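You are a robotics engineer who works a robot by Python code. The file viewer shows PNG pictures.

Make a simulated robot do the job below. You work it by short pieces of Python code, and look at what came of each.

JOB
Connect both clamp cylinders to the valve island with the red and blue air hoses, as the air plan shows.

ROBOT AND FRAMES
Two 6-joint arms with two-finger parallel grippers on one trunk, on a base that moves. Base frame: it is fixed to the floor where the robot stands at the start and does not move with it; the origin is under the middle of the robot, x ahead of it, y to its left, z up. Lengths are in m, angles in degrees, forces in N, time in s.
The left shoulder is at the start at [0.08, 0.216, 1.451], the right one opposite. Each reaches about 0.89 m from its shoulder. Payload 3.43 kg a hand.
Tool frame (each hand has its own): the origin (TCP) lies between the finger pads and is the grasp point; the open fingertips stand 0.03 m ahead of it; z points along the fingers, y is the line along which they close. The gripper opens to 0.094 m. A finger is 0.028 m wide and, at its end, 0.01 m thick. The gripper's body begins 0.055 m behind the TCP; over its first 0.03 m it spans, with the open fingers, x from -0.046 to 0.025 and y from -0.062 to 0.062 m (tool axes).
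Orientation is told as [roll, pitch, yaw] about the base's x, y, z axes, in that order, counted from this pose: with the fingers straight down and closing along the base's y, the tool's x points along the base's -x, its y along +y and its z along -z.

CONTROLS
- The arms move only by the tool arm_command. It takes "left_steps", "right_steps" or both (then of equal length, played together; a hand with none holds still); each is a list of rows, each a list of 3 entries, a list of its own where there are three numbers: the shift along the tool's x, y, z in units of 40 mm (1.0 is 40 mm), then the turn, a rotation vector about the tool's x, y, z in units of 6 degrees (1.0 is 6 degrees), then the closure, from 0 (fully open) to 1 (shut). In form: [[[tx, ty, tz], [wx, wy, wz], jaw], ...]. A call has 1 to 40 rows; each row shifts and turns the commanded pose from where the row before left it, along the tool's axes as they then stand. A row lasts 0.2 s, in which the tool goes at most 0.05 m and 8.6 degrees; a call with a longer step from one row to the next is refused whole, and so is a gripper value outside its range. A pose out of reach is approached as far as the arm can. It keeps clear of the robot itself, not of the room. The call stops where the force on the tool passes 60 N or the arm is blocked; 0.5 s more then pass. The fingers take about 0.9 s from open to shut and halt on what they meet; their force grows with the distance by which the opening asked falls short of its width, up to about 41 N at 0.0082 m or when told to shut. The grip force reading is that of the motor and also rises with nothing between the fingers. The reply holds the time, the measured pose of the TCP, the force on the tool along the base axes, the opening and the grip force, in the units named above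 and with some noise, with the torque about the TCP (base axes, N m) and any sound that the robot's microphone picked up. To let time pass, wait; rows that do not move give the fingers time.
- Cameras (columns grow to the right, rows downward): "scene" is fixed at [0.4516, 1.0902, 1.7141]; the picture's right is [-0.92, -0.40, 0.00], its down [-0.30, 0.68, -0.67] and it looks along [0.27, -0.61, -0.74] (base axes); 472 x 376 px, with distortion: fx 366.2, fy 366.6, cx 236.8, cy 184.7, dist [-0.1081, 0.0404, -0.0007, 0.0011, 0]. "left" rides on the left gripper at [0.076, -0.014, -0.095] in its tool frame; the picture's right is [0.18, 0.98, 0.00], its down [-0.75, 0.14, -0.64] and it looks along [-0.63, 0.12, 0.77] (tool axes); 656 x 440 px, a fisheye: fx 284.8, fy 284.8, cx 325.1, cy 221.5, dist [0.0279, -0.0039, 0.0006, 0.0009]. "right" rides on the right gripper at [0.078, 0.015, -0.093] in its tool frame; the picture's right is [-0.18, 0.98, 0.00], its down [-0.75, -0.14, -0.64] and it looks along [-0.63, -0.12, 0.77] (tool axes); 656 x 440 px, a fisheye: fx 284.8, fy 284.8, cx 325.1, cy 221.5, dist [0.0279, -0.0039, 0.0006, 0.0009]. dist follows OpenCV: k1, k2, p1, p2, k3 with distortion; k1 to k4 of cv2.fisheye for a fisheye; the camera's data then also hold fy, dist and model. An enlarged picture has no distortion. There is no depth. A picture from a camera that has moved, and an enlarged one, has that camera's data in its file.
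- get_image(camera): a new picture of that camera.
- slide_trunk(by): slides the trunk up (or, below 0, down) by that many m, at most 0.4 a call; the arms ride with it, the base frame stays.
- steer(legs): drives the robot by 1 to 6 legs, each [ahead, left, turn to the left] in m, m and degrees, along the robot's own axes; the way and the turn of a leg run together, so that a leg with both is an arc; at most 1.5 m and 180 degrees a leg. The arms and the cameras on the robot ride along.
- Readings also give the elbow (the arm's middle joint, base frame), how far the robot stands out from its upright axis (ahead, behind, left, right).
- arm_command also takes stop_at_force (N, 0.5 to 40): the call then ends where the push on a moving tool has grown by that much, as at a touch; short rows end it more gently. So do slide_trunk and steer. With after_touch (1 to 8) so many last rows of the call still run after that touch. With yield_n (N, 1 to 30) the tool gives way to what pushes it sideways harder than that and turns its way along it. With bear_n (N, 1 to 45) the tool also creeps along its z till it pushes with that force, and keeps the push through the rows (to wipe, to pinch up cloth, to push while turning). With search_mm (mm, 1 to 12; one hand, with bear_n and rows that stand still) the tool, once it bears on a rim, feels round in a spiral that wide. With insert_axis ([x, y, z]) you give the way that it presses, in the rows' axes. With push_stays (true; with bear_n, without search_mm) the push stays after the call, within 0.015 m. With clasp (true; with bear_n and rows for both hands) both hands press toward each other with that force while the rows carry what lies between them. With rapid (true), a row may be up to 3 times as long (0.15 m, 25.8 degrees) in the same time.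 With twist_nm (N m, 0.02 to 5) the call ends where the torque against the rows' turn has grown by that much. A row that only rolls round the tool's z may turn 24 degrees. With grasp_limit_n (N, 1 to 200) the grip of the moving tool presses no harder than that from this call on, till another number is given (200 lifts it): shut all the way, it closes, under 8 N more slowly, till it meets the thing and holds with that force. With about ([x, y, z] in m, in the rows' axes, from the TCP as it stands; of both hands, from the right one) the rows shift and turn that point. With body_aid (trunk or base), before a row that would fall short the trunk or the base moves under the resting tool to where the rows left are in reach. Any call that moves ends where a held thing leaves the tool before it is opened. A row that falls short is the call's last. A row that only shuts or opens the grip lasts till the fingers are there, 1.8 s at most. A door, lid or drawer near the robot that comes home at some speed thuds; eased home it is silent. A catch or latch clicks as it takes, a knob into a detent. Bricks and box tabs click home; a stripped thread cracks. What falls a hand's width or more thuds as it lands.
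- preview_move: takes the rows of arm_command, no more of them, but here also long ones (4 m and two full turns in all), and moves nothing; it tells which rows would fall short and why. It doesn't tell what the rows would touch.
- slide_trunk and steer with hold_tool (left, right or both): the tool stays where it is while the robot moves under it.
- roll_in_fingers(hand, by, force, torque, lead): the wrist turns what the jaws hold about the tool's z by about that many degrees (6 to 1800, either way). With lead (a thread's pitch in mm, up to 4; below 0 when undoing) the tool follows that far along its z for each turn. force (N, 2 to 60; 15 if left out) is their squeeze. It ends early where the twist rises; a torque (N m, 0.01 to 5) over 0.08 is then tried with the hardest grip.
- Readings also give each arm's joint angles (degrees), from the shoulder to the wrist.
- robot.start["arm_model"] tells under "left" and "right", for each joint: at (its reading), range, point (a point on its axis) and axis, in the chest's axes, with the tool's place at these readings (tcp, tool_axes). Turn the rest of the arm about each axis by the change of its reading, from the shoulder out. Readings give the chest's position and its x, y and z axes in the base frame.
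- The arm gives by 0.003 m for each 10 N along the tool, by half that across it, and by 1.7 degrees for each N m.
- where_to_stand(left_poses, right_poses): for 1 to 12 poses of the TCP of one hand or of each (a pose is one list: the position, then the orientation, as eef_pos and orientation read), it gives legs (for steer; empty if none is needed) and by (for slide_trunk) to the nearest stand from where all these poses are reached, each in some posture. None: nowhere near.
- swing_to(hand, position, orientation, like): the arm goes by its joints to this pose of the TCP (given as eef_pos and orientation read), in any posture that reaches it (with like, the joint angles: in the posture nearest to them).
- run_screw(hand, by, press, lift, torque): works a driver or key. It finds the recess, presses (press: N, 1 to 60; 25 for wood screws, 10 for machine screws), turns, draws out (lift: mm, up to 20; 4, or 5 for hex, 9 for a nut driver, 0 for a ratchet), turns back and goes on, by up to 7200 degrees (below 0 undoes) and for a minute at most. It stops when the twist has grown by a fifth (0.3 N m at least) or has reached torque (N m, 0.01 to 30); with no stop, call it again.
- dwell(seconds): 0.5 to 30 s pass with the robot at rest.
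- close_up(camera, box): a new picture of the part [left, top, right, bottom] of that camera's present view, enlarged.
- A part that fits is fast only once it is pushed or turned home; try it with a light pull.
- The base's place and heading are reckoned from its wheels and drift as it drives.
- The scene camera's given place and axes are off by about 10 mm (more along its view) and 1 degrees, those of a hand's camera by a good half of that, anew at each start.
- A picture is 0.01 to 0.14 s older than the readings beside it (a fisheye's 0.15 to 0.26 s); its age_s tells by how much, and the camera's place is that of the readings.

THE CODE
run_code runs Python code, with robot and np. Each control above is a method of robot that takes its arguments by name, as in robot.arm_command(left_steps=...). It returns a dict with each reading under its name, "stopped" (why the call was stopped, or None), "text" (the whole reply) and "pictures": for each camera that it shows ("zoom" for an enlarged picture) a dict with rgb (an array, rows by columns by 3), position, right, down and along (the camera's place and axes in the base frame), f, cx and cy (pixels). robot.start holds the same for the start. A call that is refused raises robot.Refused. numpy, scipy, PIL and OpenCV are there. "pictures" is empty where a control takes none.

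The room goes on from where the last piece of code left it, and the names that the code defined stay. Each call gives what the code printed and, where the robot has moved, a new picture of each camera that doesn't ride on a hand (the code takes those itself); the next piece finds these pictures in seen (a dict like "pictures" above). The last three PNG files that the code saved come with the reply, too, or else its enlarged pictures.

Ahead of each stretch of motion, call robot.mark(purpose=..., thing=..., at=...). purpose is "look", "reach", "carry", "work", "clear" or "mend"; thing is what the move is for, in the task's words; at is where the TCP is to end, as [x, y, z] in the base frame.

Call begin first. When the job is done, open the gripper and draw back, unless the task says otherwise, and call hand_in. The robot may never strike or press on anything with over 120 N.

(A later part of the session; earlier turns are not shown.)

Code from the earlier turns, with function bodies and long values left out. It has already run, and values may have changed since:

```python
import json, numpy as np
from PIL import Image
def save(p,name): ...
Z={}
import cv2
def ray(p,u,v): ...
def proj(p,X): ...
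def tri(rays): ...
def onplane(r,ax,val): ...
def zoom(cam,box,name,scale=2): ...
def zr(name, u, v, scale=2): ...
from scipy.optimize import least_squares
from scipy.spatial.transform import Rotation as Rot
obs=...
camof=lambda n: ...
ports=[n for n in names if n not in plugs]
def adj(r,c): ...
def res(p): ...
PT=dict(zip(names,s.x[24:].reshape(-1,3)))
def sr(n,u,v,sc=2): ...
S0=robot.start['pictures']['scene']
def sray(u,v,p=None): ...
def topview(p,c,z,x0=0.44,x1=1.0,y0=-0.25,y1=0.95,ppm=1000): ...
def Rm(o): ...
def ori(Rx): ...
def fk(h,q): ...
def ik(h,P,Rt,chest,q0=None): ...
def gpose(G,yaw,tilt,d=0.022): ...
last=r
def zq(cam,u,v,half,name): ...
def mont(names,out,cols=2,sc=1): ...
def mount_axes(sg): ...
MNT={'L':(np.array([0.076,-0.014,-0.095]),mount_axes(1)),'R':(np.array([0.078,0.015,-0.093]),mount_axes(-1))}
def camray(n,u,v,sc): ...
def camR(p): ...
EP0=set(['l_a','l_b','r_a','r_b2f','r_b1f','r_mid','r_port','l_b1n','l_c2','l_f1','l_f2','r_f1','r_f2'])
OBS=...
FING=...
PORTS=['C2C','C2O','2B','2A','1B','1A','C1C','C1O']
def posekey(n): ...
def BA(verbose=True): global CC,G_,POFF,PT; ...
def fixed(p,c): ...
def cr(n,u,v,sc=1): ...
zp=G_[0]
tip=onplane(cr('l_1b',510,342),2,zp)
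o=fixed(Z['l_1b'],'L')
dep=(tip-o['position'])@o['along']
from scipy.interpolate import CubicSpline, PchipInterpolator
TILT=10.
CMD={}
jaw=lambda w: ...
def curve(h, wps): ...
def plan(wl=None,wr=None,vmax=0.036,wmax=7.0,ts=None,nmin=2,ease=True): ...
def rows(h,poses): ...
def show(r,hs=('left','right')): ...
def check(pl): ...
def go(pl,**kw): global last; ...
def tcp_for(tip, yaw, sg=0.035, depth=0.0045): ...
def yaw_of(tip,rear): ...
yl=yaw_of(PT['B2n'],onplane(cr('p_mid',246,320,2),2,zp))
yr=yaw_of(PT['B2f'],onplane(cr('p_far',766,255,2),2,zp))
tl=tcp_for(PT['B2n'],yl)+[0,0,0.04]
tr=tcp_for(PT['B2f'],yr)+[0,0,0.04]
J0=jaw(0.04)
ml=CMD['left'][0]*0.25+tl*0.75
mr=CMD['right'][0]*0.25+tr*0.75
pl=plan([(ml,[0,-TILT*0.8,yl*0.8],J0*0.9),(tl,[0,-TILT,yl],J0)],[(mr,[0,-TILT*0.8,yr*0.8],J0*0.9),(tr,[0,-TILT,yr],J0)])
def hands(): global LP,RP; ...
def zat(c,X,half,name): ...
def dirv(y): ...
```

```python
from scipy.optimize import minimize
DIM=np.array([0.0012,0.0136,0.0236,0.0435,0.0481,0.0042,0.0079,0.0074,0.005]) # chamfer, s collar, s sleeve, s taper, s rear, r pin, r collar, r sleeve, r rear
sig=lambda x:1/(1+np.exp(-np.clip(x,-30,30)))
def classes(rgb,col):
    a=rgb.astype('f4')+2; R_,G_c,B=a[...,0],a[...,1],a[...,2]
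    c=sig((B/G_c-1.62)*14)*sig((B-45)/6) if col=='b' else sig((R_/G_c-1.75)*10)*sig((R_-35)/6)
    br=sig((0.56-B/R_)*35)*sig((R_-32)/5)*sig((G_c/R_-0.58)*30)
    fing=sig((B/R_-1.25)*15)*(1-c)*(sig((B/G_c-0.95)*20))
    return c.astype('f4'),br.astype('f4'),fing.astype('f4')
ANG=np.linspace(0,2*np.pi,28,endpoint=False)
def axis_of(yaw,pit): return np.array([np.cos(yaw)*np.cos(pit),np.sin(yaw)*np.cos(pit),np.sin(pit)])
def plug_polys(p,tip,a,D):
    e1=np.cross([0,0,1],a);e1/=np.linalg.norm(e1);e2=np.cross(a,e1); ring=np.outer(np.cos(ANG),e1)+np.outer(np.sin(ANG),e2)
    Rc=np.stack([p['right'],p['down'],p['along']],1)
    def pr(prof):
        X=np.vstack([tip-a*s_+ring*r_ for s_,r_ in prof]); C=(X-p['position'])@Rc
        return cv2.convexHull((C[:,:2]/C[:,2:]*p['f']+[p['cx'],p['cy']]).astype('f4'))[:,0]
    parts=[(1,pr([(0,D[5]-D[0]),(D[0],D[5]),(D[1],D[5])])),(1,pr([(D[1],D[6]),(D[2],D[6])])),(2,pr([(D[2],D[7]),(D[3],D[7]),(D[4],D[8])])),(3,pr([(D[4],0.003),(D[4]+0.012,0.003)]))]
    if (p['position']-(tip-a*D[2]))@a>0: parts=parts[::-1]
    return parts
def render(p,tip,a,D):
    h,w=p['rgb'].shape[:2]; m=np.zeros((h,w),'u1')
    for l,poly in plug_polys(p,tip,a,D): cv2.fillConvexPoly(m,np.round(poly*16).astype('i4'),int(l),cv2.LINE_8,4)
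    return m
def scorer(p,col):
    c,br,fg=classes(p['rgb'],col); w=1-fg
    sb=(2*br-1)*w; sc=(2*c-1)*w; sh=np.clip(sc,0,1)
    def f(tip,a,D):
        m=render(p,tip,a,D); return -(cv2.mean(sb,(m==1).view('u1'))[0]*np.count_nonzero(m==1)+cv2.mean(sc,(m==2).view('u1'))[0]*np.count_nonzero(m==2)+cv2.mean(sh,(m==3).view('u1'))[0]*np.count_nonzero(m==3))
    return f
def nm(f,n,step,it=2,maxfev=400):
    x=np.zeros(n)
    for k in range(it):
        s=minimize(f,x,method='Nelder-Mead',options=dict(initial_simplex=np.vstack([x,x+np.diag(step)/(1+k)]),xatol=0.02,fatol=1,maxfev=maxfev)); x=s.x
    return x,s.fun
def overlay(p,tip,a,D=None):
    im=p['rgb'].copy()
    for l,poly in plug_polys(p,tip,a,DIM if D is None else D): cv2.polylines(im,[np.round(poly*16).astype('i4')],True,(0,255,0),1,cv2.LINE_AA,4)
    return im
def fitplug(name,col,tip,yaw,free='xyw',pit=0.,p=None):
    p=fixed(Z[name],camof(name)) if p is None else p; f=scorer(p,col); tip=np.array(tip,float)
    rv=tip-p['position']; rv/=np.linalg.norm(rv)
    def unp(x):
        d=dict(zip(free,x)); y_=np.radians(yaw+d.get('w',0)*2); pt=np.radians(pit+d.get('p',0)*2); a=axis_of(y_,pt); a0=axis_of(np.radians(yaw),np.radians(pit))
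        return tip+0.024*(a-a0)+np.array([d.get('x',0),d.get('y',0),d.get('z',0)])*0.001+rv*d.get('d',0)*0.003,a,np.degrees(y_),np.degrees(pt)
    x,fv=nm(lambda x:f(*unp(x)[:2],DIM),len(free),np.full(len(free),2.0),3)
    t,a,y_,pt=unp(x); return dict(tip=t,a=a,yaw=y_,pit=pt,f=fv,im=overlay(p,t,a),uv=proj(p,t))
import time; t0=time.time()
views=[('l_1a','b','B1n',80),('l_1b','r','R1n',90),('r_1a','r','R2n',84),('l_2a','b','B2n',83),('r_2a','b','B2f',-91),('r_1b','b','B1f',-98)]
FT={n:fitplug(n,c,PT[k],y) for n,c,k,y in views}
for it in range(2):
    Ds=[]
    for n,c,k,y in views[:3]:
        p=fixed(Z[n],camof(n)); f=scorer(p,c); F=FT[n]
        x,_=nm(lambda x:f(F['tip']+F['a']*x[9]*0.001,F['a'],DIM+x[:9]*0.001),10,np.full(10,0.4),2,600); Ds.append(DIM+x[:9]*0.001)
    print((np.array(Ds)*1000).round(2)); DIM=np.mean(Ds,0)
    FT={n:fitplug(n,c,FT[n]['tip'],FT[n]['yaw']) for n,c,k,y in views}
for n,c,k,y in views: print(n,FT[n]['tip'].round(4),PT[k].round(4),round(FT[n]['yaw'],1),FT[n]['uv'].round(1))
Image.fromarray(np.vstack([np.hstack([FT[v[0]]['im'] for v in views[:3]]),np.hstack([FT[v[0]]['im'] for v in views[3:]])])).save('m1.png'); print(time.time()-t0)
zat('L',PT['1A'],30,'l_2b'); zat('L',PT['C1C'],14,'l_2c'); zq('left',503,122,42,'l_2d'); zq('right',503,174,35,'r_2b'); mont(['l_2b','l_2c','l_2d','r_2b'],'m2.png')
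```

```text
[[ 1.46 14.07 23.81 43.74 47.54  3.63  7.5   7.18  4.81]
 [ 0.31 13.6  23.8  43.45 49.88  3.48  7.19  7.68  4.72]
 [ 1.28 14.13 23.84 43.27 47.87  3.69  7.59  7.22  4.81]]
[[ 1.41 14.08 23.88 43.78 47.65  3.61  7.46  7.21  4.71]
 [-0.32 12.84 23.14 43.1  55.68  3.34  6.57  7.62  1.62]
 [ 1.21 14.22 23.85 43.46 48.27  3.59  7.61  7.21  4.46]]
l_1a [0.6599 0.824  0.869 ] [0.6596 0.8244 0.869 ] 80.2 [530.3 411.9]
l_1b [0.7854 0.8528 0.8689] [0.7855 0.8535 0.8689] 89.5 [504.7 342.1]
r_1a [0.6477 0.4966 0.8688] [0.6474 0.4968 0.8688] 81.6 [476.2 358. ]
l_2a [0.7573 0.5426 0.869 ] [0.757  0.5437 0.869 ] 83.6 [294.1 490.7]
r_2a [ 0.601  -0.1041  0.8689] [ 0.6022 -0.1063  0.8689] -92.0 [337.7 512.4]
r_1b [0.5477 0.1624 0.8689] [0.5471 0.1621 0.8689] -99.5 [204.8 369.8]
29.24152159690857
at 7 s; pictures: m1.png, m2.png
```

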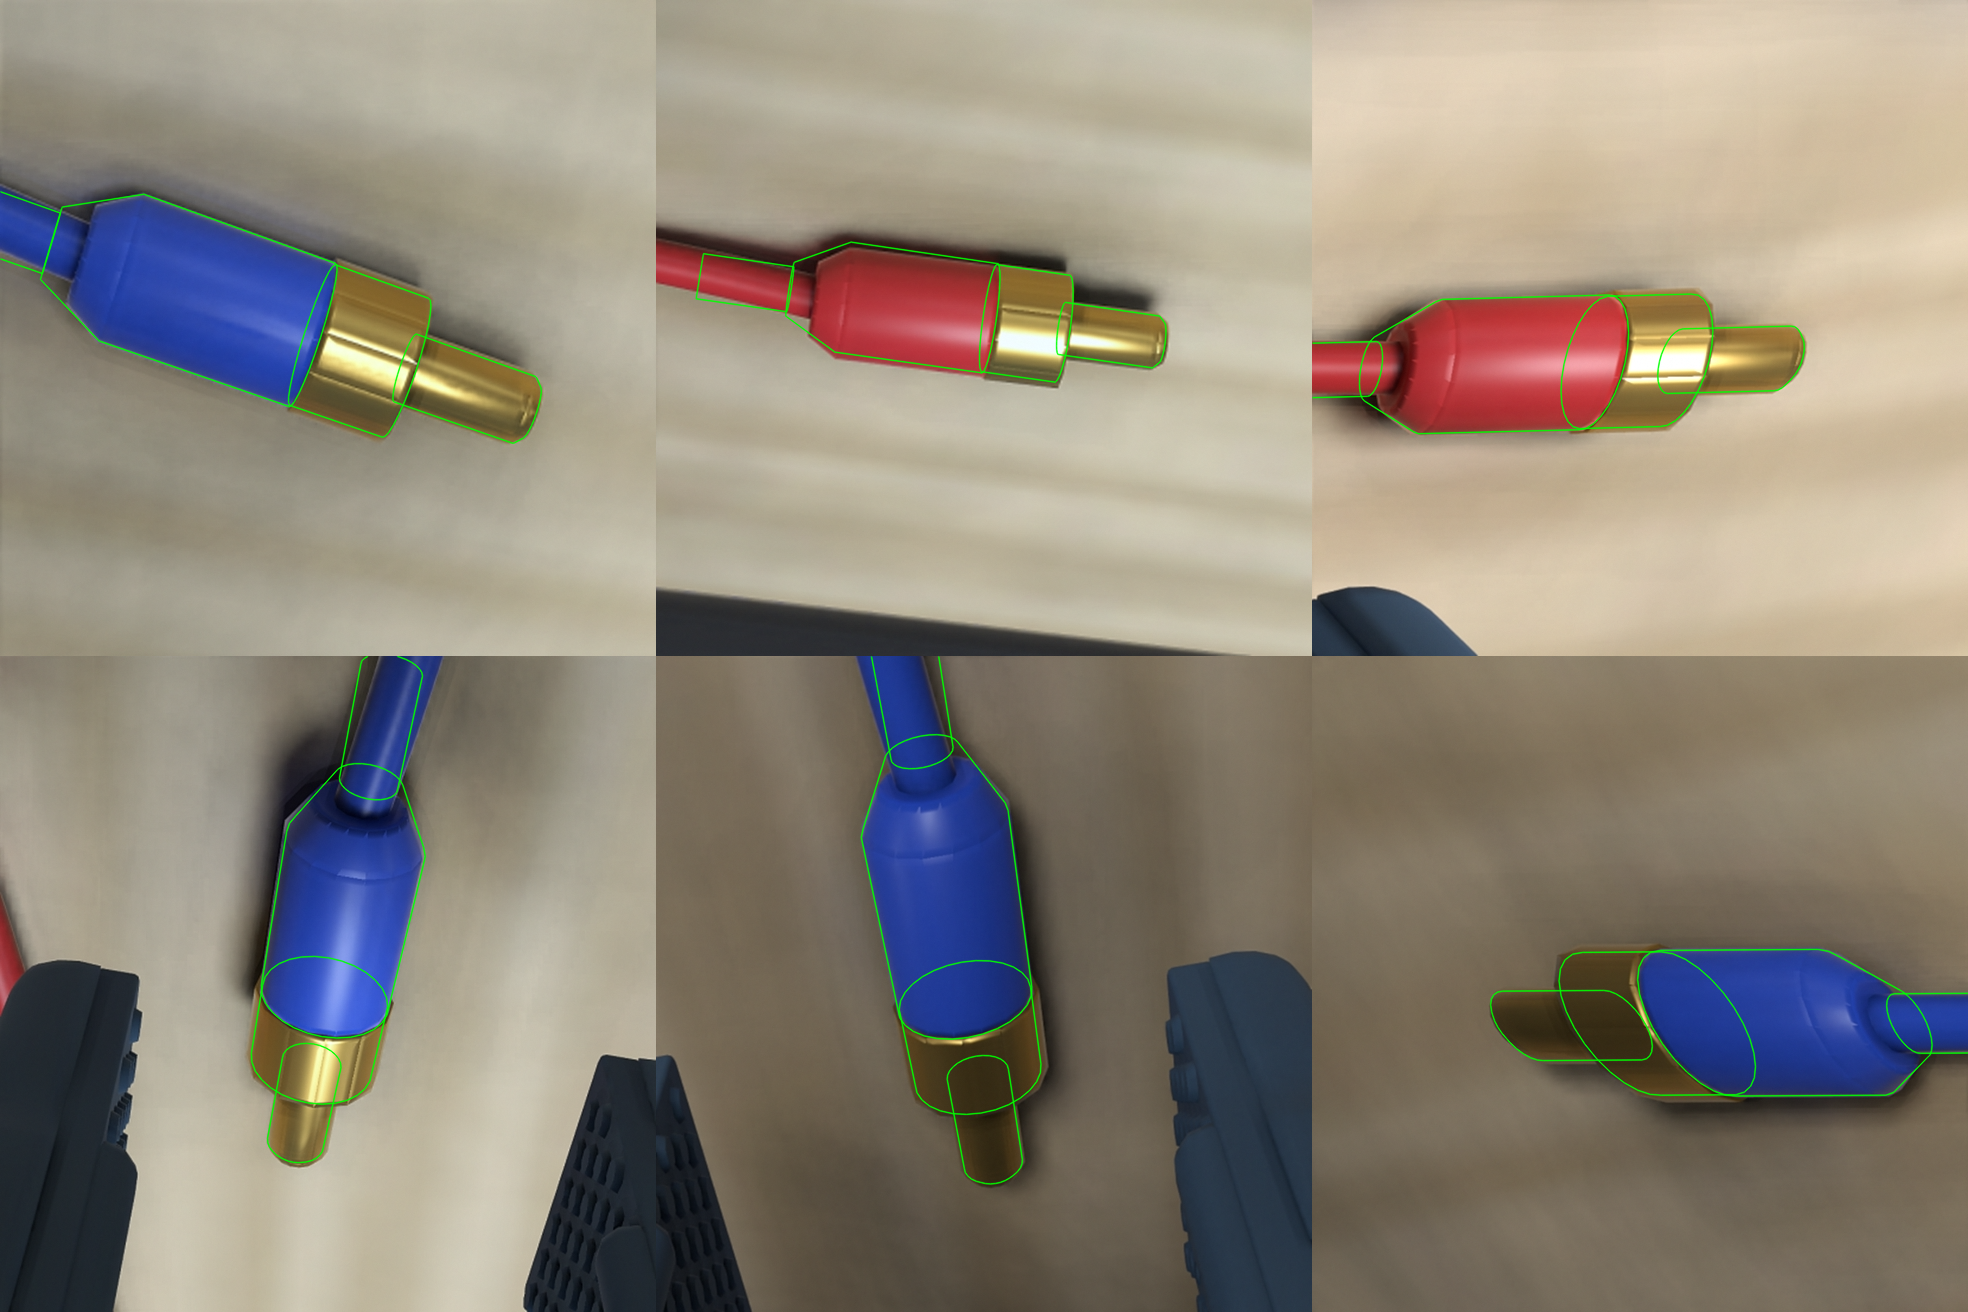

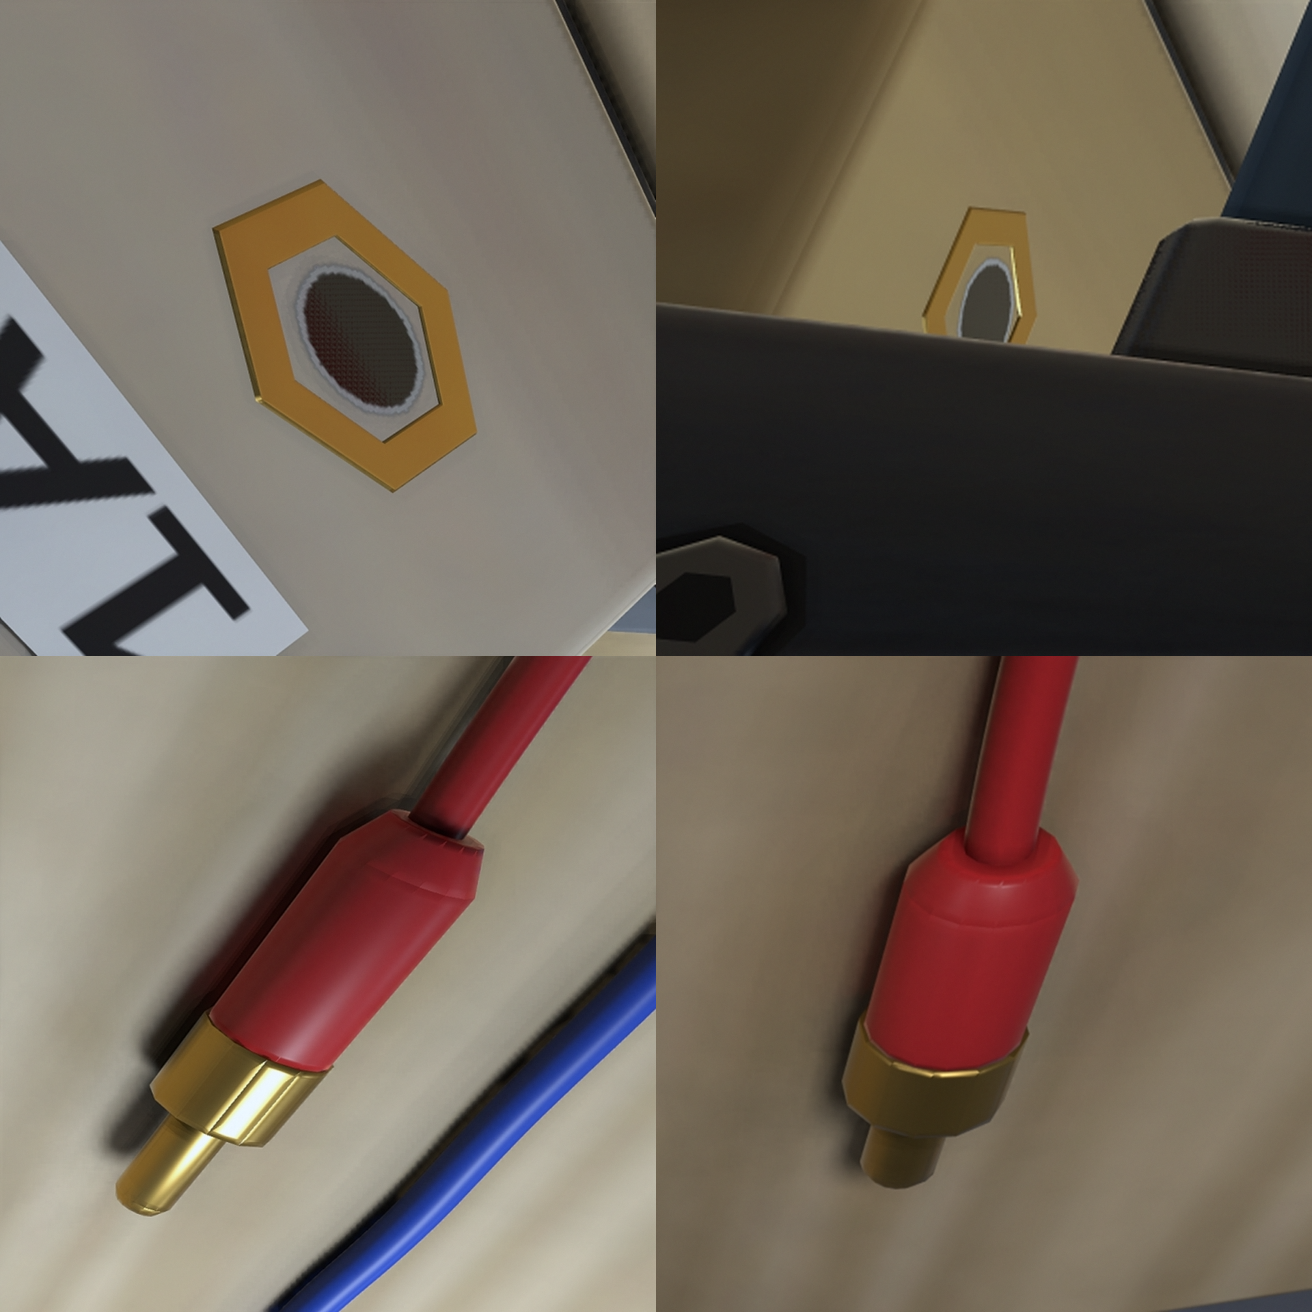

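```python
DIM=np.array([0.0012,0.014,0.024,0.0437,0.0478,0.0037,0.0077,0.0073,0.0048])
def classes(rgb,col):
    a=rgb.astype('f4')+2; R_,G_c,B=a[...,0],a[...,1],a[...,2]
    c=sig((B/G_c-1.62)*14)*sig((B-45)/6) if col=='b' else sig((R_/G_c-1.75)*10)*sig((R_-58)/5)
    br=sig((0.58-B/R_)*35)*sig((R_-32)/5)*sig((G_c/R_-0.58)*30)
    fing=sig((B/R_-1.25)*15)*(1-c)*(sig((B/G_c-0.95)*20))
    return c.astype('f4'),br.astype('f4'),fing.astype('f4')
YAW=dict(B1n=80,R1n=89.5,R2n=81.6,B2n=83.6,B2f=-92,B1f=-99.5,R2f=-86,R1f=-88)
OBS+=[('B2n','l_2a',0,0,1,3),('B2f','r_2a',0,0,1,3),('R2n','l_2d',0,0,1,3),('R2f','r_2b',0,0,1,3),('1A','l_2b',362,343,1,2),('C1C','l_2c',329,311,1,4)]
FING+=[('l_2a',139,320,1,-1,0.04),('l_2a',604,400,1,1,0.04),('r_2a',512,313,1,1,0.04),('r_2a',19,400,1,-1,0.04)]
ims=[]
for i,o in enumerate(OBS):
    if o[0] in YAW and o[1]!='r_mid':
        p=fixed(Z[o[1]],camof(o[1])); g=PT[o[0]]
        if o[1]=='r_2b': g=onplane(cr('r_2b',244,505),2,g[2])
        F=fitplug(o[1],o[0][0].lower(),g,YAW[o[0]],p=p); sc=o[4]
        u,v=(F['uv']+0.5)*sc-0.5; print(o[:4],round(u,1),round(v,1),round(F['yaw'],1))
        if o[2]==0 or np.hypot(u-o[2],v-o[3])<12: OBS[i]=(o[0],o[1],u,v,sc,2.0)
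        if o[1] in('l_2a','r_2a','l_2d','r_2b'): ims.append(F['im'])
Image.fromarray(np.vstack([np.hstack(ims[:2]),np.hstack(ims[2:])])).save('m1.png')
BA()
```

```text
('B2f', 'p_far', 797, 196) 796.2 197.5 -91.2
('B2f', 'r_b2f', 131, 340) 137.2 339.9 -91.9
('B1f', 'p_far', 762, 592) 761.8 592.9 -99.0
('B1f', 'l_a', 483, 610) 494.2 610.7 -99.2
('R2n', 'p_mid', 634, 454) 628.3 457.8 81.2
('R2n', 'l_b', 762, 641) 761.0 642.4 81.0
('B2n', 'p_mid', 146, 448) 141.2 450.9 83.1
('B1n', 'p_near', 707, 567) 701.8 572.5 80.0
('B1n', 'l_b1n', 460, 346) 450.7 346.8 78.8
('R1n', 'p_near', 173, 459) 169.0 465.3 90.6
('R1f', 'p_far', 170, 459) 170.3 458.8 -88.6
('R2f', 'p_far', 578, 73) 576.4 74.2 -84.8
('B1n', 'l_1a', 535, 408) 532.7 413.2 80.1
('R1n', 'l_1b', 510, 342) 508.7 342.7 90.8
('B2n', 'l_1c', 534, 390) 539.0 390.6 82.8
('R2n', 'r_1a', 480, 359) 478.8 358.1 81.6
('B1f', 'r_1b', 206, 368) 203.5 370.3 -99.4
('R2n', 'l_1e', 511, 390) 514.1 388.2 82.2
('B2n', 'l_2a', 0, 0) 293.9 492.1 83.7
('B2f', 'r_2a', 0, 0) 338.3 513.5 -91.9
('R2n', 'l_2d', 0, 0) 136.3 547.6 82.0
('R2f', 'r_2b', 0, 0) 238.5 513.6 -85.6
cost 12.1 n 134
S [  2.8   1.1  -8.3   9.6 -19.9  -2.8] sd [4.  3.7 2.9 3.1 3.4 2.8]
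L [ 0.4 -2.3 -3.1 14.   0.4 -3.3] sd [0.4 0.8 1.2 2.7 2.  1.7]
R [-2.4  9.5 11.3  6.6 -0.5 -5.9] sd [0.5 0.9 1.1 4.7 2.8 2.2]
drift [0.0002 0.0008 0.0003] g [ 8.682e-01  9.107e-01  9.107e-01  8.546e-01 -1.930e-02  8.547e-01
  9.000e-04  0.000e+00 -3.000e-04] sd [1.3 1.4 1.4 0.9 2.7 0.8 0.3 1.  0.2]
1A [0.8536 0.4548 0.9107] [0.8 0.8 1.4]
1B [0.8546 0.405  0.9107] [0.9 1.1 1.4]
2A [0.8556 0.3544 0.9107] [0.9 1.3 1.4]
2B [0.8565 0.3047 0.9107] [0.9 1.4 1.4]
B1f [0.5468 0.1624 0.8681] [0.9 1.3 1.4]
B1n [0.6605 0.8242 0.8682] [0.8 0.9 1.4]
B2f [ 0.6013 -0.1048  0.8682] [0.8 1.2 1.4]
B2n [0.7575 0.5434 0.8683] [0.7 0.7 1.3]
C1C [0.8507 0.6021 0.9107] [0.9 0.9 1.4]
C1O [0.8495 0.6661 0.9107] [1.  1.  1.4]
C2C [0.8604 0.0933 0.9107] [1.2 1.6 1.4]
C2O [0.8594 0.1573 0.9107] [1.1 1.4 1.4]
R1f [0.7981 0.1824 0.8682] [1.3 1.8 1.4]
R1n [0.7862 0.8532 0.8682] [1.1 1.  1.4]
R2f [ 0.7252 -0.1606  0.8682] [1.2 1.6 1.4]
R2n [0.6475 0.4969 0.8683] [0.6 0.6 1.3]
[]
fing [0.1 0.4 0.5 0.2 0.2 0.6 0.3 0.4 0.1 0.1 0.4 0.3]
at 7 s; pictures: m1.png
```

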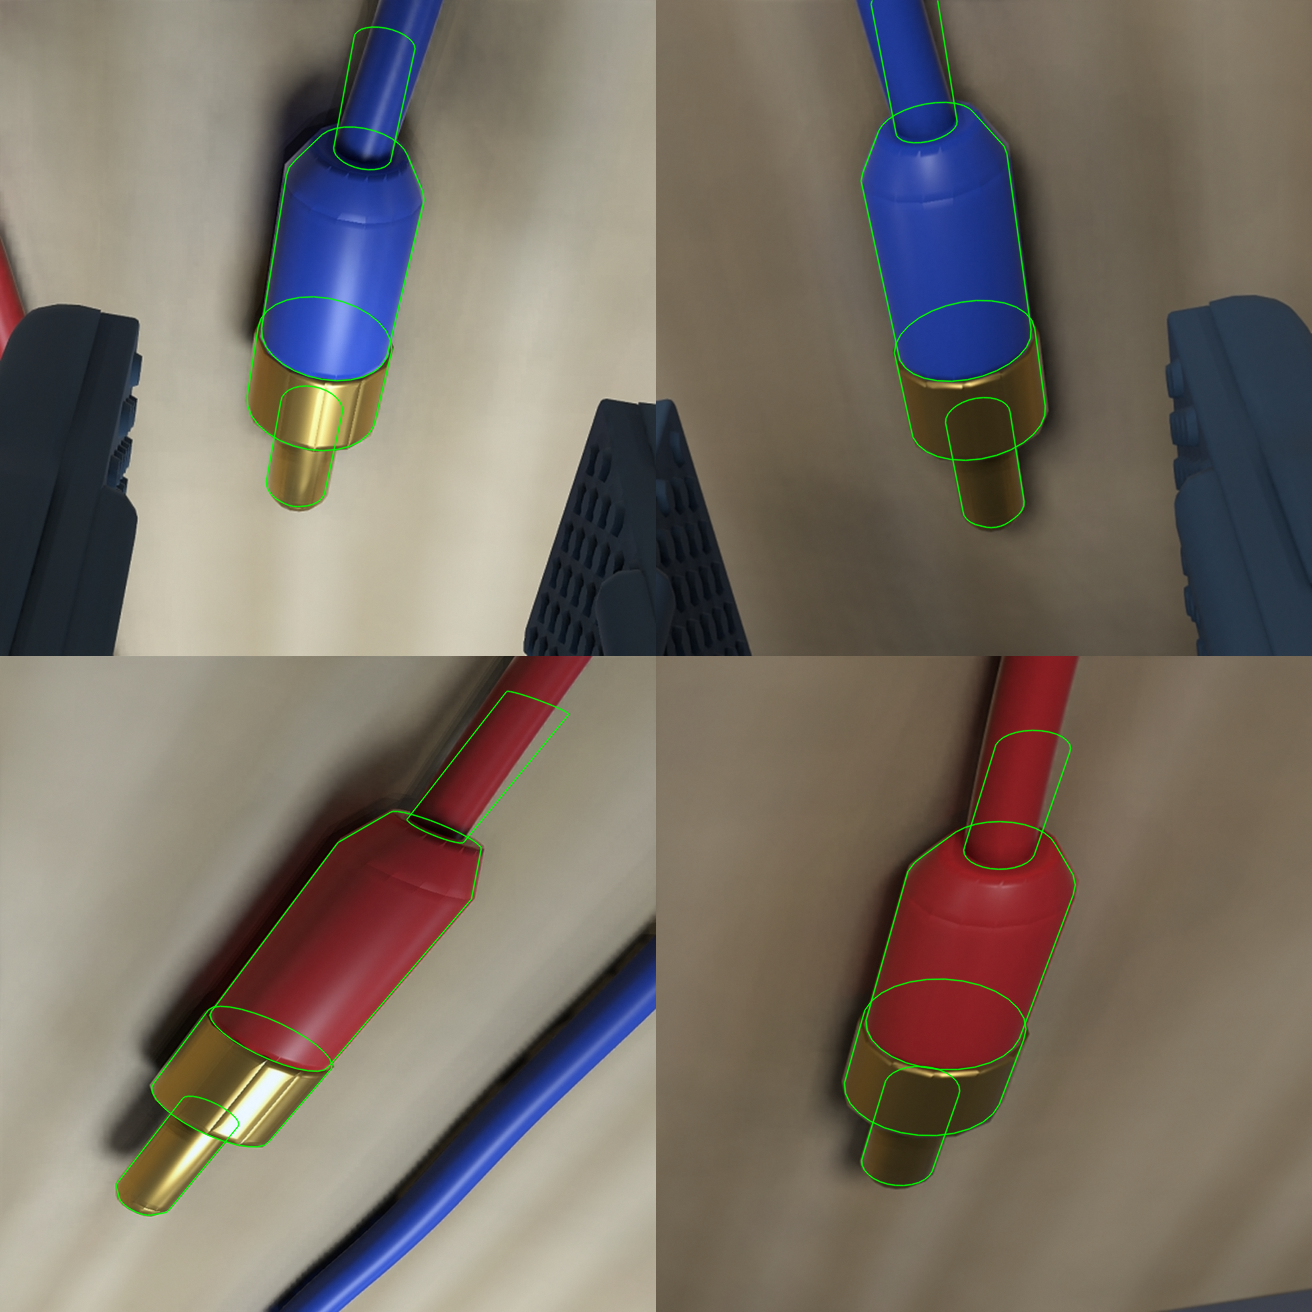

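```python
HC={'left':'L','right':'R'}
def tool_from_cam(p,c):
    Rt=camR(p)@MNT[c][1].T; o=np.array(p['position']); k=(c,)+tuple(np.round(p['position'],4))
    if k in POFF: o=o+POFF[k][:3]
    return o-Rt@MNT[c][0],Rt
def resync(h,p,wc=0.45,we=0.25):
    Pc,Rc=tool_from_cam(p,HC[h]); Pe=np.array(last[h+'_eef_pos'])
    print(h,'cam-cmd',((Pc-CMD[h][0])*1000).round(1),'eef-cmd',((Pe-CMD[h][0])*1000).round(1),'ori cam',ori(Rc).round(2),'cmd',ori(CMD[h][1]).round(2))
    CMD[h][0]=wc*Pc+we*Pe+(1-wc-we)*CMD[h][0]
resync('left',LP);resync('right',RP)
SG=0.0335; DEP=0.0047
yl,yr=83.4,-91.8
tl=tcp_for(PT['B2n'],yl,SG,DEP); tr=tcp_for(PT['B2f'],yr,SG,DEP); print(tl,tr)
def descend(tl,yl,tr,yr,j):
    out={}
    for h,t,y in (('left',tl,yl),('right',tr,yr)):
        P0,R0_,j0=CMD[h]; o0=ori(R0_); o1=np.array([0,-TILT,y]); ps=[]
        for a,b in ((0.3,0.55),(0.62,0.95),(0.85,1),(0.96,1),(1,1)):
            p=P0+(t-P0)*np.array([b,b,a]); ps.append((p,Rm(o0+(o1-o0)*b),j0+(j-j0)*b))
        out[h]=ps
    return out
robot.mark(purpose='reach',thing='blue air hose',at=list(map(float,tl)))
go(descend(tl,yl,tr,yr,jaw(0.032)))
hands()
zat('L',PT['B2n']-0.024*dirv(yl),70,'l_3a'); zat('R',PT['B2f']-0.024*dirv(yr),70,'r_3a')
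Fl=fitplug('l_3a','b',PT['B2n'],yl); Fr=fitplug('r_3a','b',PT['B2f'],yr); print(Fl['tip'],Fl['yaw'],Fr['tip'],Fr['yaw'])
Image.fromarray(np.hstack([Fl['im'],Fr['im']])).save('m1.png')
```

```text
left cam-cmd [-1.3 -0.9  0.8] eef-cmd [-0.9 -0.6  0.1] ori cam [-0.24 -9.74 83.08] cmd [ -0.   -10.    82.86]
right cam-cmd [-3.2 -0.9  1.4] eef-cmd [-2.7 -0.7  1.1] ori cam [-3.000e-02 -9.880e+00 -9.187e+01] cmd [  0.   -10.   -91.76]
[0.75312075 0.50580586 0.89325272] [ 0.602495   -0.06688511  0.89313484]
t 8.7 stopped None
left [0.7524, 0.5032, 0.8918] [-0.1, -9.9, 83.6] F [-0.8, 0.1, -0.2] T [0.01, -0.01, 0.02] w 0.0319 gf 0.0 err mm [-0.7 -2.6 -1.5] q [-11.5, 24.4, 0.0, 64.8, -9.9, -89.9, 94.7]
right [0.6047, -0.0678, 0.8919] [-0.1, -9.9, -91.8] F [-0.2, -0.5, -0.6] T [0.01, 0.03, -0.03] w 0.0319 gf 0.2 err mm [ 2.2 -0.9 -1.2] q [26.2, 4.4, 0.0, 92.8, -9.1, -93.0, 65.2]
  > left joints allow a turn about the tool's z of: [260.0, -70.0]
  > right joints allow a turn about the tool's z of: [100.0, -230.0]
chest [0.1787, 0.3502, 1.451]
[0.75870069 0.54039774 0.86833709] 82.99800095154119 [ 0.60182089 -0.10499036  0.8682192 ] -91.60856691000201
at 9 s; pictures: scene, h.png, m1.png
```

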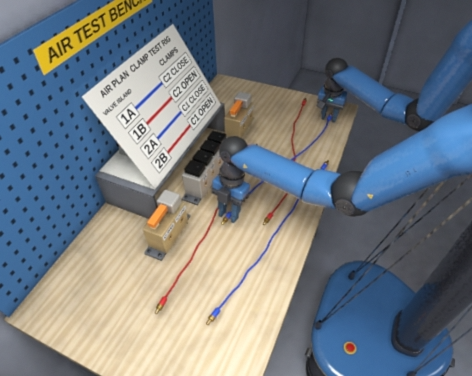

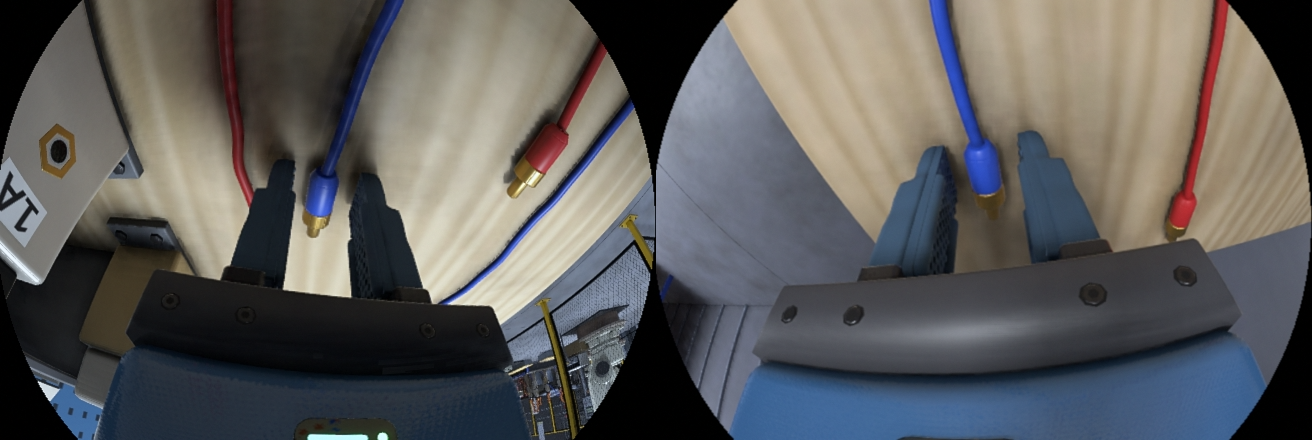

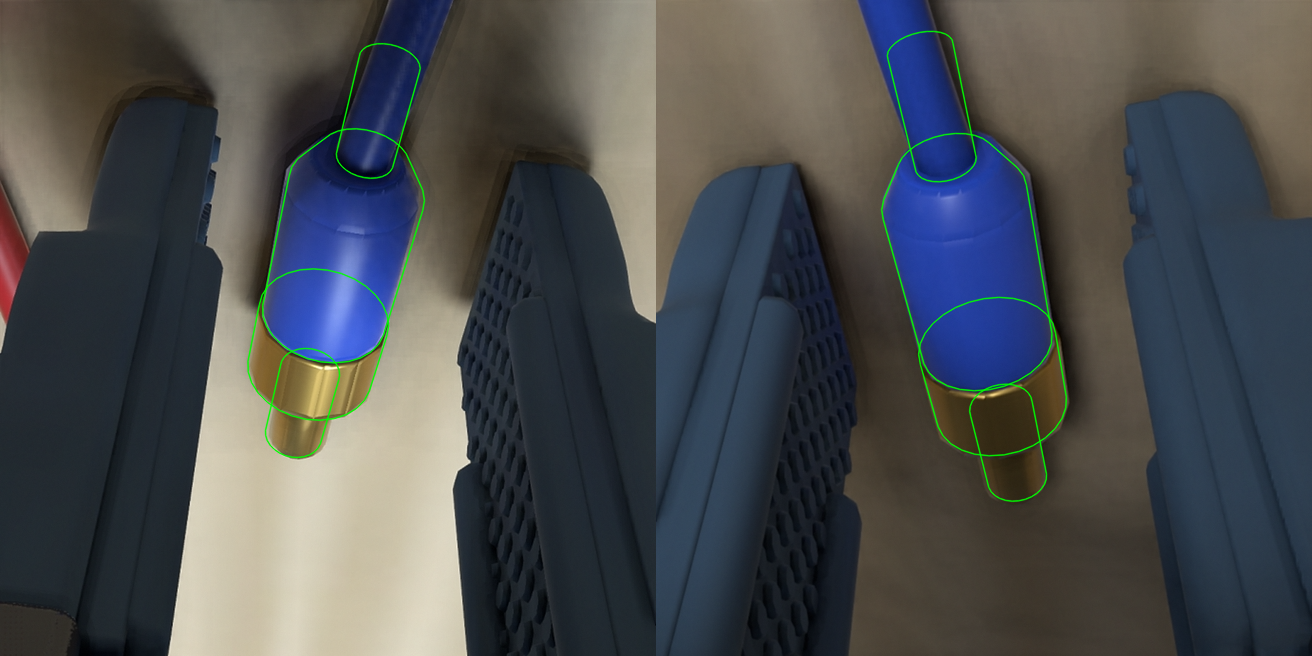

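```python
def setjaw(jl=None,jr=None,n=1):
    return {h:[(CMD[h][0],CMD[h][1],j)]*n for h,j in (('left',jl),('right',jr)) if j is not None}
resync('left',LP,0.2,0.2);resync('right',RP,0.2,0.2)
def toolcam(name):
    c=camof(name); o,Rc=MNT[c]; o=o+Rc@CC[c][:3]; Rc=Rc@Rot.from_rotvec(CC[c][3:]).as_matrix()
    # camera in a level frame that rides with the TCP: x along the pin, z up, for a hand tilted by TILT
    Rt=Rm([0,-TILT,0]); Rc=Rt@Rc
    q=dict(Z[name]); q.update(position=Rt@o,right=Rc[:,0],down=Rc[:,1],along=Rc[:,2]); return q
TIP0=-tcp_for([0,0,0],0,SG,DEP); print('nominal tip',TIP0)
for n in('l_3a','r_3a'):
    F=fitplug(n,'b',TIP0,0,'xyw',p=toolcam(n)); print(n,F['tip'].round(4),round(F['yaw'],1),round(F['f']))
    F=fitplug(n,'b',F['tip'],F['yaw'],'xywd',p=toolcam(n)); print(n,F['tip'].round(4),round(F['yaw'],1),round(F['f']))
robot.mark(purpose='reach',thing='blue air hose',at=list(map(float,tl)))
go(setjaw(1,1))
hands()
def zin(h,name,half=62):
    c=HC[h]; p={'L':LP,'R':RP}[c]; Pc,Rc=tool_from_cam(p,c); X=Pc+Rc@Rm([0,-TILT,0]).T@(TIP0-[0.016,0,0]); return zat(c,X,half,name)
zin('left','l_4a');zin('right','r_4a'); mont(['l_4a','r_4a'],'m1.png')
```

```text
left cam-cmd [-0.1 -0.8 -1.7] eef-cmd [-0.7 -2.6 -1.5] ori cam [-0.21 -9.82 83.6 ] cmd [  0.  -10.   83.4]
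right cam-cmd [1.5 0.  1. ] eef-cmd [ 2.2 -0.9 -1.2] ori cam [-4.000e-02 -9.870e+00 -9.187e+01] cmd [  0.  -10.  -91.8]
nominal tip [ 0.0378933  -0.         -0.02491564]
l_3a [ 0.0376 -0.0013 -0.0249] -0.1 -30721
l_3a [ 0.0386 -0.0011 -0.0258] -0.0 -30773
r_3a [ 0.0373 -0.0008 -0.0249] 0.2 -46915
r_3a [ 0.0373 -0.0008 -0.0249] 0.2 -46926
t 9.4 stopped None
left [0.7527, 0.5031, 0.8915] [-0.1, -9.9, 83.6] F [0.3, 0.5, 0.1] T [-0.01, 0.01, 0.03] w 0.0147 gf 40.9 err mm [-0.3 -2.  -1.1] q [-11.5, 24.5, 0.0, 64.6, -9.9, -89.8, 94.8]
right [0.6049, -0.0678, 0.8915] [-0.1, -9.9, -91.8] F [0.4, -0.1, -1.0] T [-0.01, -0.01, -0.01] w 0.0148 gf 41.1 err mm [ 1.7 -0.7 -1.6] q [26.2, 4.4, 0.0, 92.6, -9.1, -93.0, 65.2]
  > left joints allow a turn about the tool's z of: [260.0, -70.0]
  > right joints allow a turn about the tool's z of: [100.0, -230.0]
chest [0.1787, 0.3501, 1.451]
at 9 s; pictures: scene, h.png, m1.png
```

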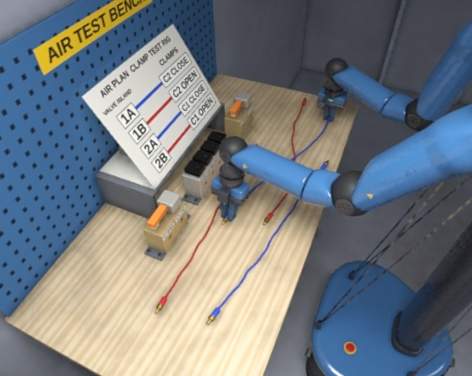

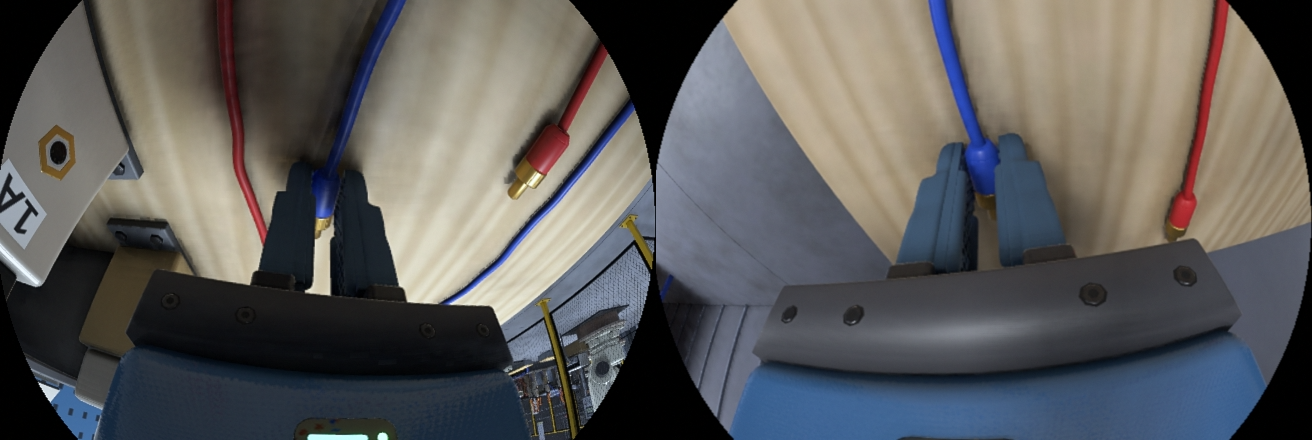

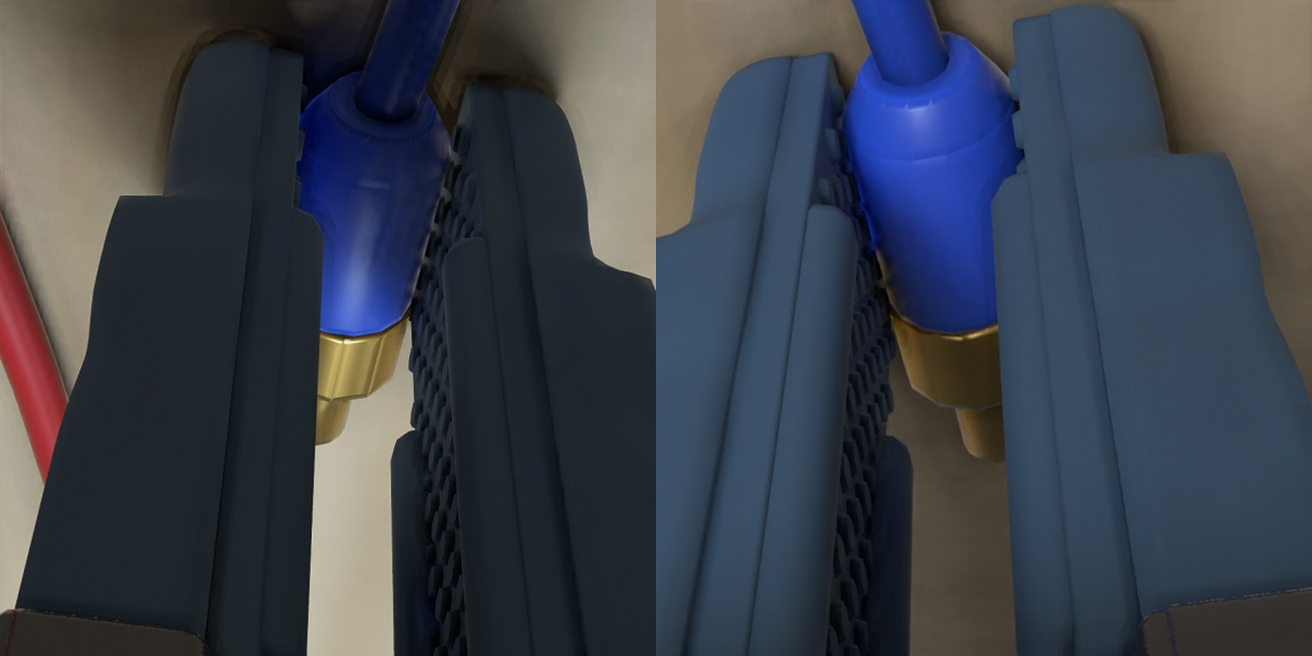

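```python
def classes(rgb,col):
    a=rgb.astype('f4')+2; R_,G_c,B=a[...,0],a[...,1],a[...,2]
    c=sig((B/G_c-1.62)*14)*sig((B-30)/6) if col=='b' else sig((R_/G_c-1.75)*10)*sig((R_-50)/5)
    br=sig((0.62-B/R_)*35)*sig((R_-32)/5)*sig((G_c/R_-0.58)*30)
    fing=sig((B/R_-1.1)*25)*(1-c)*(sig((B/G_c-0.95)*20))
    return c.astype('f4'),br.astype('f4'),fing.astype('f4')
IH={}
ims=[]
for h,n in(('left','l_4a'),('right','r_4a')):
    F=fitplug(n,'b',TIP0,0,'xyw',p=toolcam(n)); print(n,F['tip'].round(4),round(F['yaw'],1),round(F['f'])); IH[h]=F; ims.append(F['im'])
Image.fromarray(np.hstack(ims)).save('m1.png')
YP=1.1
def pre_pose(port,gap,tip=None):
    tip=TIP0 if tip is None else tip
    return PT[port]-gap*dirv(YP)-Rot.from_euler('z',YP,degrees=True).apply(tip)
pL=pre_pose('1A',0.012); pR=pre_pose('C2C',0.012); print(pL,pR)
cl,cr_=CMD['left'][0],CMD['right'][0]
wl=[(cl+[0,-0.003,0.025],[0,-TILT,yl-5],1),([0.757,0.478,0.937],[0,-TILT,40],1),([0.778,0.457,pL[2]],[0,-TILT,6],1),(pL,[0,-TILT,YP],1)]
wr=[(cr_+[0.005,0.008,0.025],[0,-TILT,yr+6],1),([0.69,0.035,0.942],[0,-TILT,-45],1),([0.78,0.089,pR[2]],[0,-TILT,-4],1),(pR,[0,-TILT,YP],1)]
pl=plan(wl,wr,vmax=0.028,wmax=6.5); check(pl)
for a,b in zip(pl['left'],pl['right']): print(a[0].round(3),ori(a[1])[2].round(),b[0].round(3),ori(b[1])[2].round(),np.linalg.norm(a[0]-b[0]).round(3))
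```

```text
l_4a [ 0.0387 -0.0001 -0.0249] -0.1 -33854
r_4a [ 0.0375  0.0004 -0.0249] 1.3 -47356
[0.8037355  0.45388531 0.93562272] [0.81048991 0.0923356  0.93563542]
left 17 min [-14.  21.   0.  66. -10. -95.  14.   0.] max [-12.  28.   0.  78.  -2. -85.  92.   0.]
right 17 min [  5.   4.   0.  68.  -9. -98.  -6.   0.] max [ 26.  27.   0. 100.   1. -85.  63.   0.]
every row is in reach
[0.753 0.504 0.907] 81.0 [ 0.605 -0.064  0.907] -89.0 0.586
[0.753 0.501 0.92 ] 76.0 [ 0.611 -0.054  0.921] -83.0 0.573
[0.753 0.497 0.926] 70.0 [ 0.621 -0.042  0.928] -77.0 0.555
[0.754 0.493 0.93 ] 65.0 [ 0.632 -0.027  0.933] -71.0 0.534
[0.754 0.49  0.933] 59.0 [ 0.645 -0.011  0.937] -65.0 0.512
[0.755 0.486 0.935] 53.0 [0.659 0.005 0.94 ] -59.0 0.49
[0.756 0.482 0.936] 47.0 [0.674 0.02  0.941] -52.0 0.47
[0.757 0.479 0.937] 41.0 [0.687 0.033 0.942] -46.0 0.452
[0.758 0.475 0.937] 36.0 [0.699 0.043 0.942] -40.0 0.437
[0.759 0.472 0.937] 31.0 [0.71  0.052 0.941] -34.0 0.423
[0.761 0.469 0.937] 26.0 [0.721 0.061 0.94 ] -28.0 0.41
[0.763 0.466 0.936] 21.0 [0.733 0.069 0.938] -22.0 0.398
[0.767 0.463 0.936] 16.0 [0.745 0.077 0.937] -16.0 0.387
[0.772 0.46  0.936] 11.0 [0.761 0.084 0.936] -10.0 0.376
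[0.779 0.457 0.936] 6.0 [0.782 0.089 0.936] -4.0 0.367
[0.795 0.455 0.936] 2.0 [0.801 0.092 0.936] -0.0 0.363
[0.804 0.454 0.936] 1.0 [0.81  0.092 0.936] 1.0 0.362
at 9 s; pictures: scene, m1.png
```

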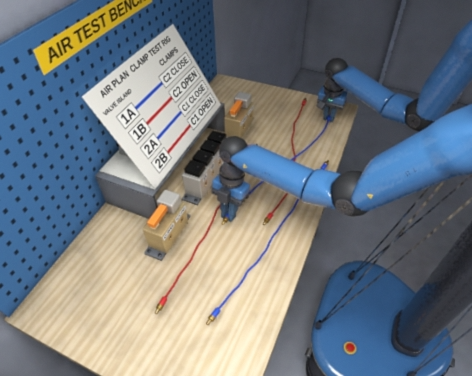

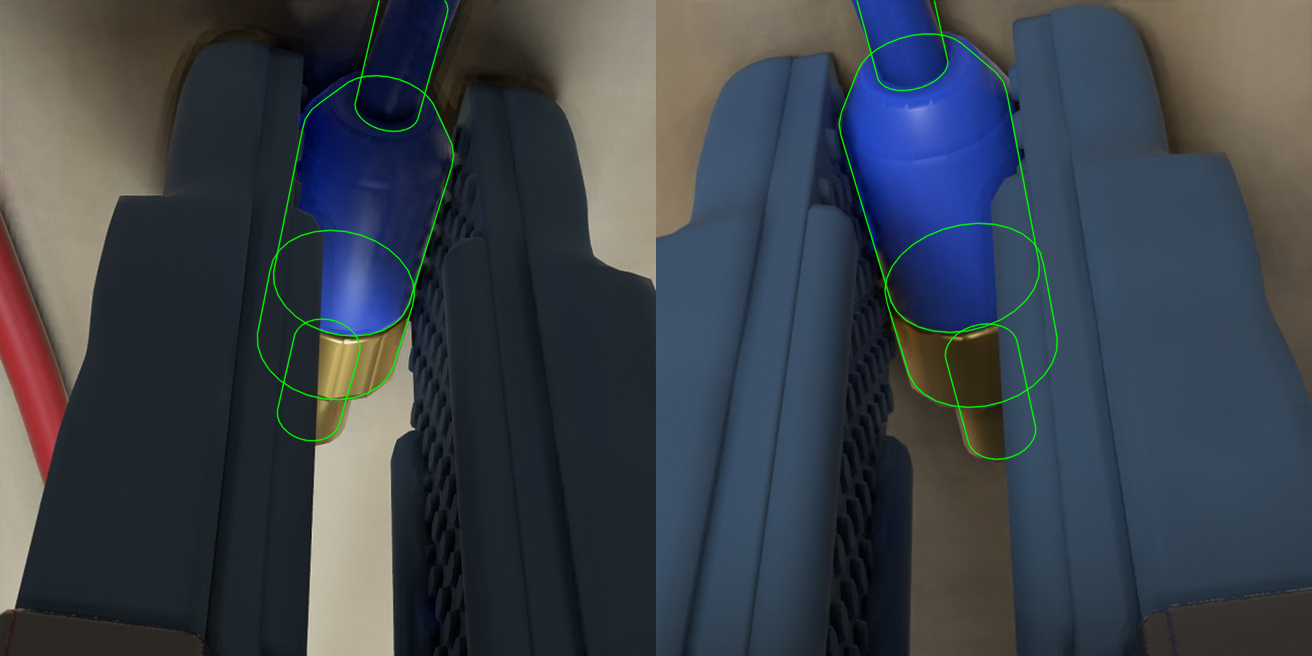

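```python
robot.mark(purpose='carry',thing='blue air hose',at=list(map(float,pL)))
go(pl)
hands()
zin('left','l_5a');zin('right','r_5a')
zat('L',PT['1B'],28,'l_5b'); zat('R',PT['C2O'],28,'r_5b')
mont(['l_5a','r_5a','l_5b','r_5b'],'m1.png')
zat('S',PT['1A']-[0.02,0,0],30,'s_5a'); zat('S',PT['C2C']-[0.02,0,0],30,'s_5b'); mont(['s_5a','s_5b'],'m2.png',sc=2)
```

```text
t 13.3 stopped None
left [0.8023, 0.4523, 0.9356] [0.3, -10.1, 1.1] F [-0.5, 0.7, 1.1] T [-0.01, -0.02, 0.01] w 0.0147 gf 40.7 err mm [-1.4 -1.6 -0. ] q [-13.0, 28.1, 0.0, 66.7, -2.6, -84.9, 13.8]
right [0.8108, 0.0915, 0.935] [-0.1, -10.3, 1.2] F [0.4, 0.6, -0.7] T [-0.01, -0.02, -0.03] w 0.0148 gf 41.5 err mm [ 0.3 -0.8 -0.6] q [5.2, 26.9, 0.0, 68.5, 1.1, -85.1, -6.0]
  > left joints allow a turn about the tool's z of: [180.0, -150.0]
  > right joints allow a turn about the tool's z of: [170.0, -160.0]
chest [0.1787, 0.3501, 1.451]
at 13 s; pictures: scene, h.png, m1.png, m2.png
```

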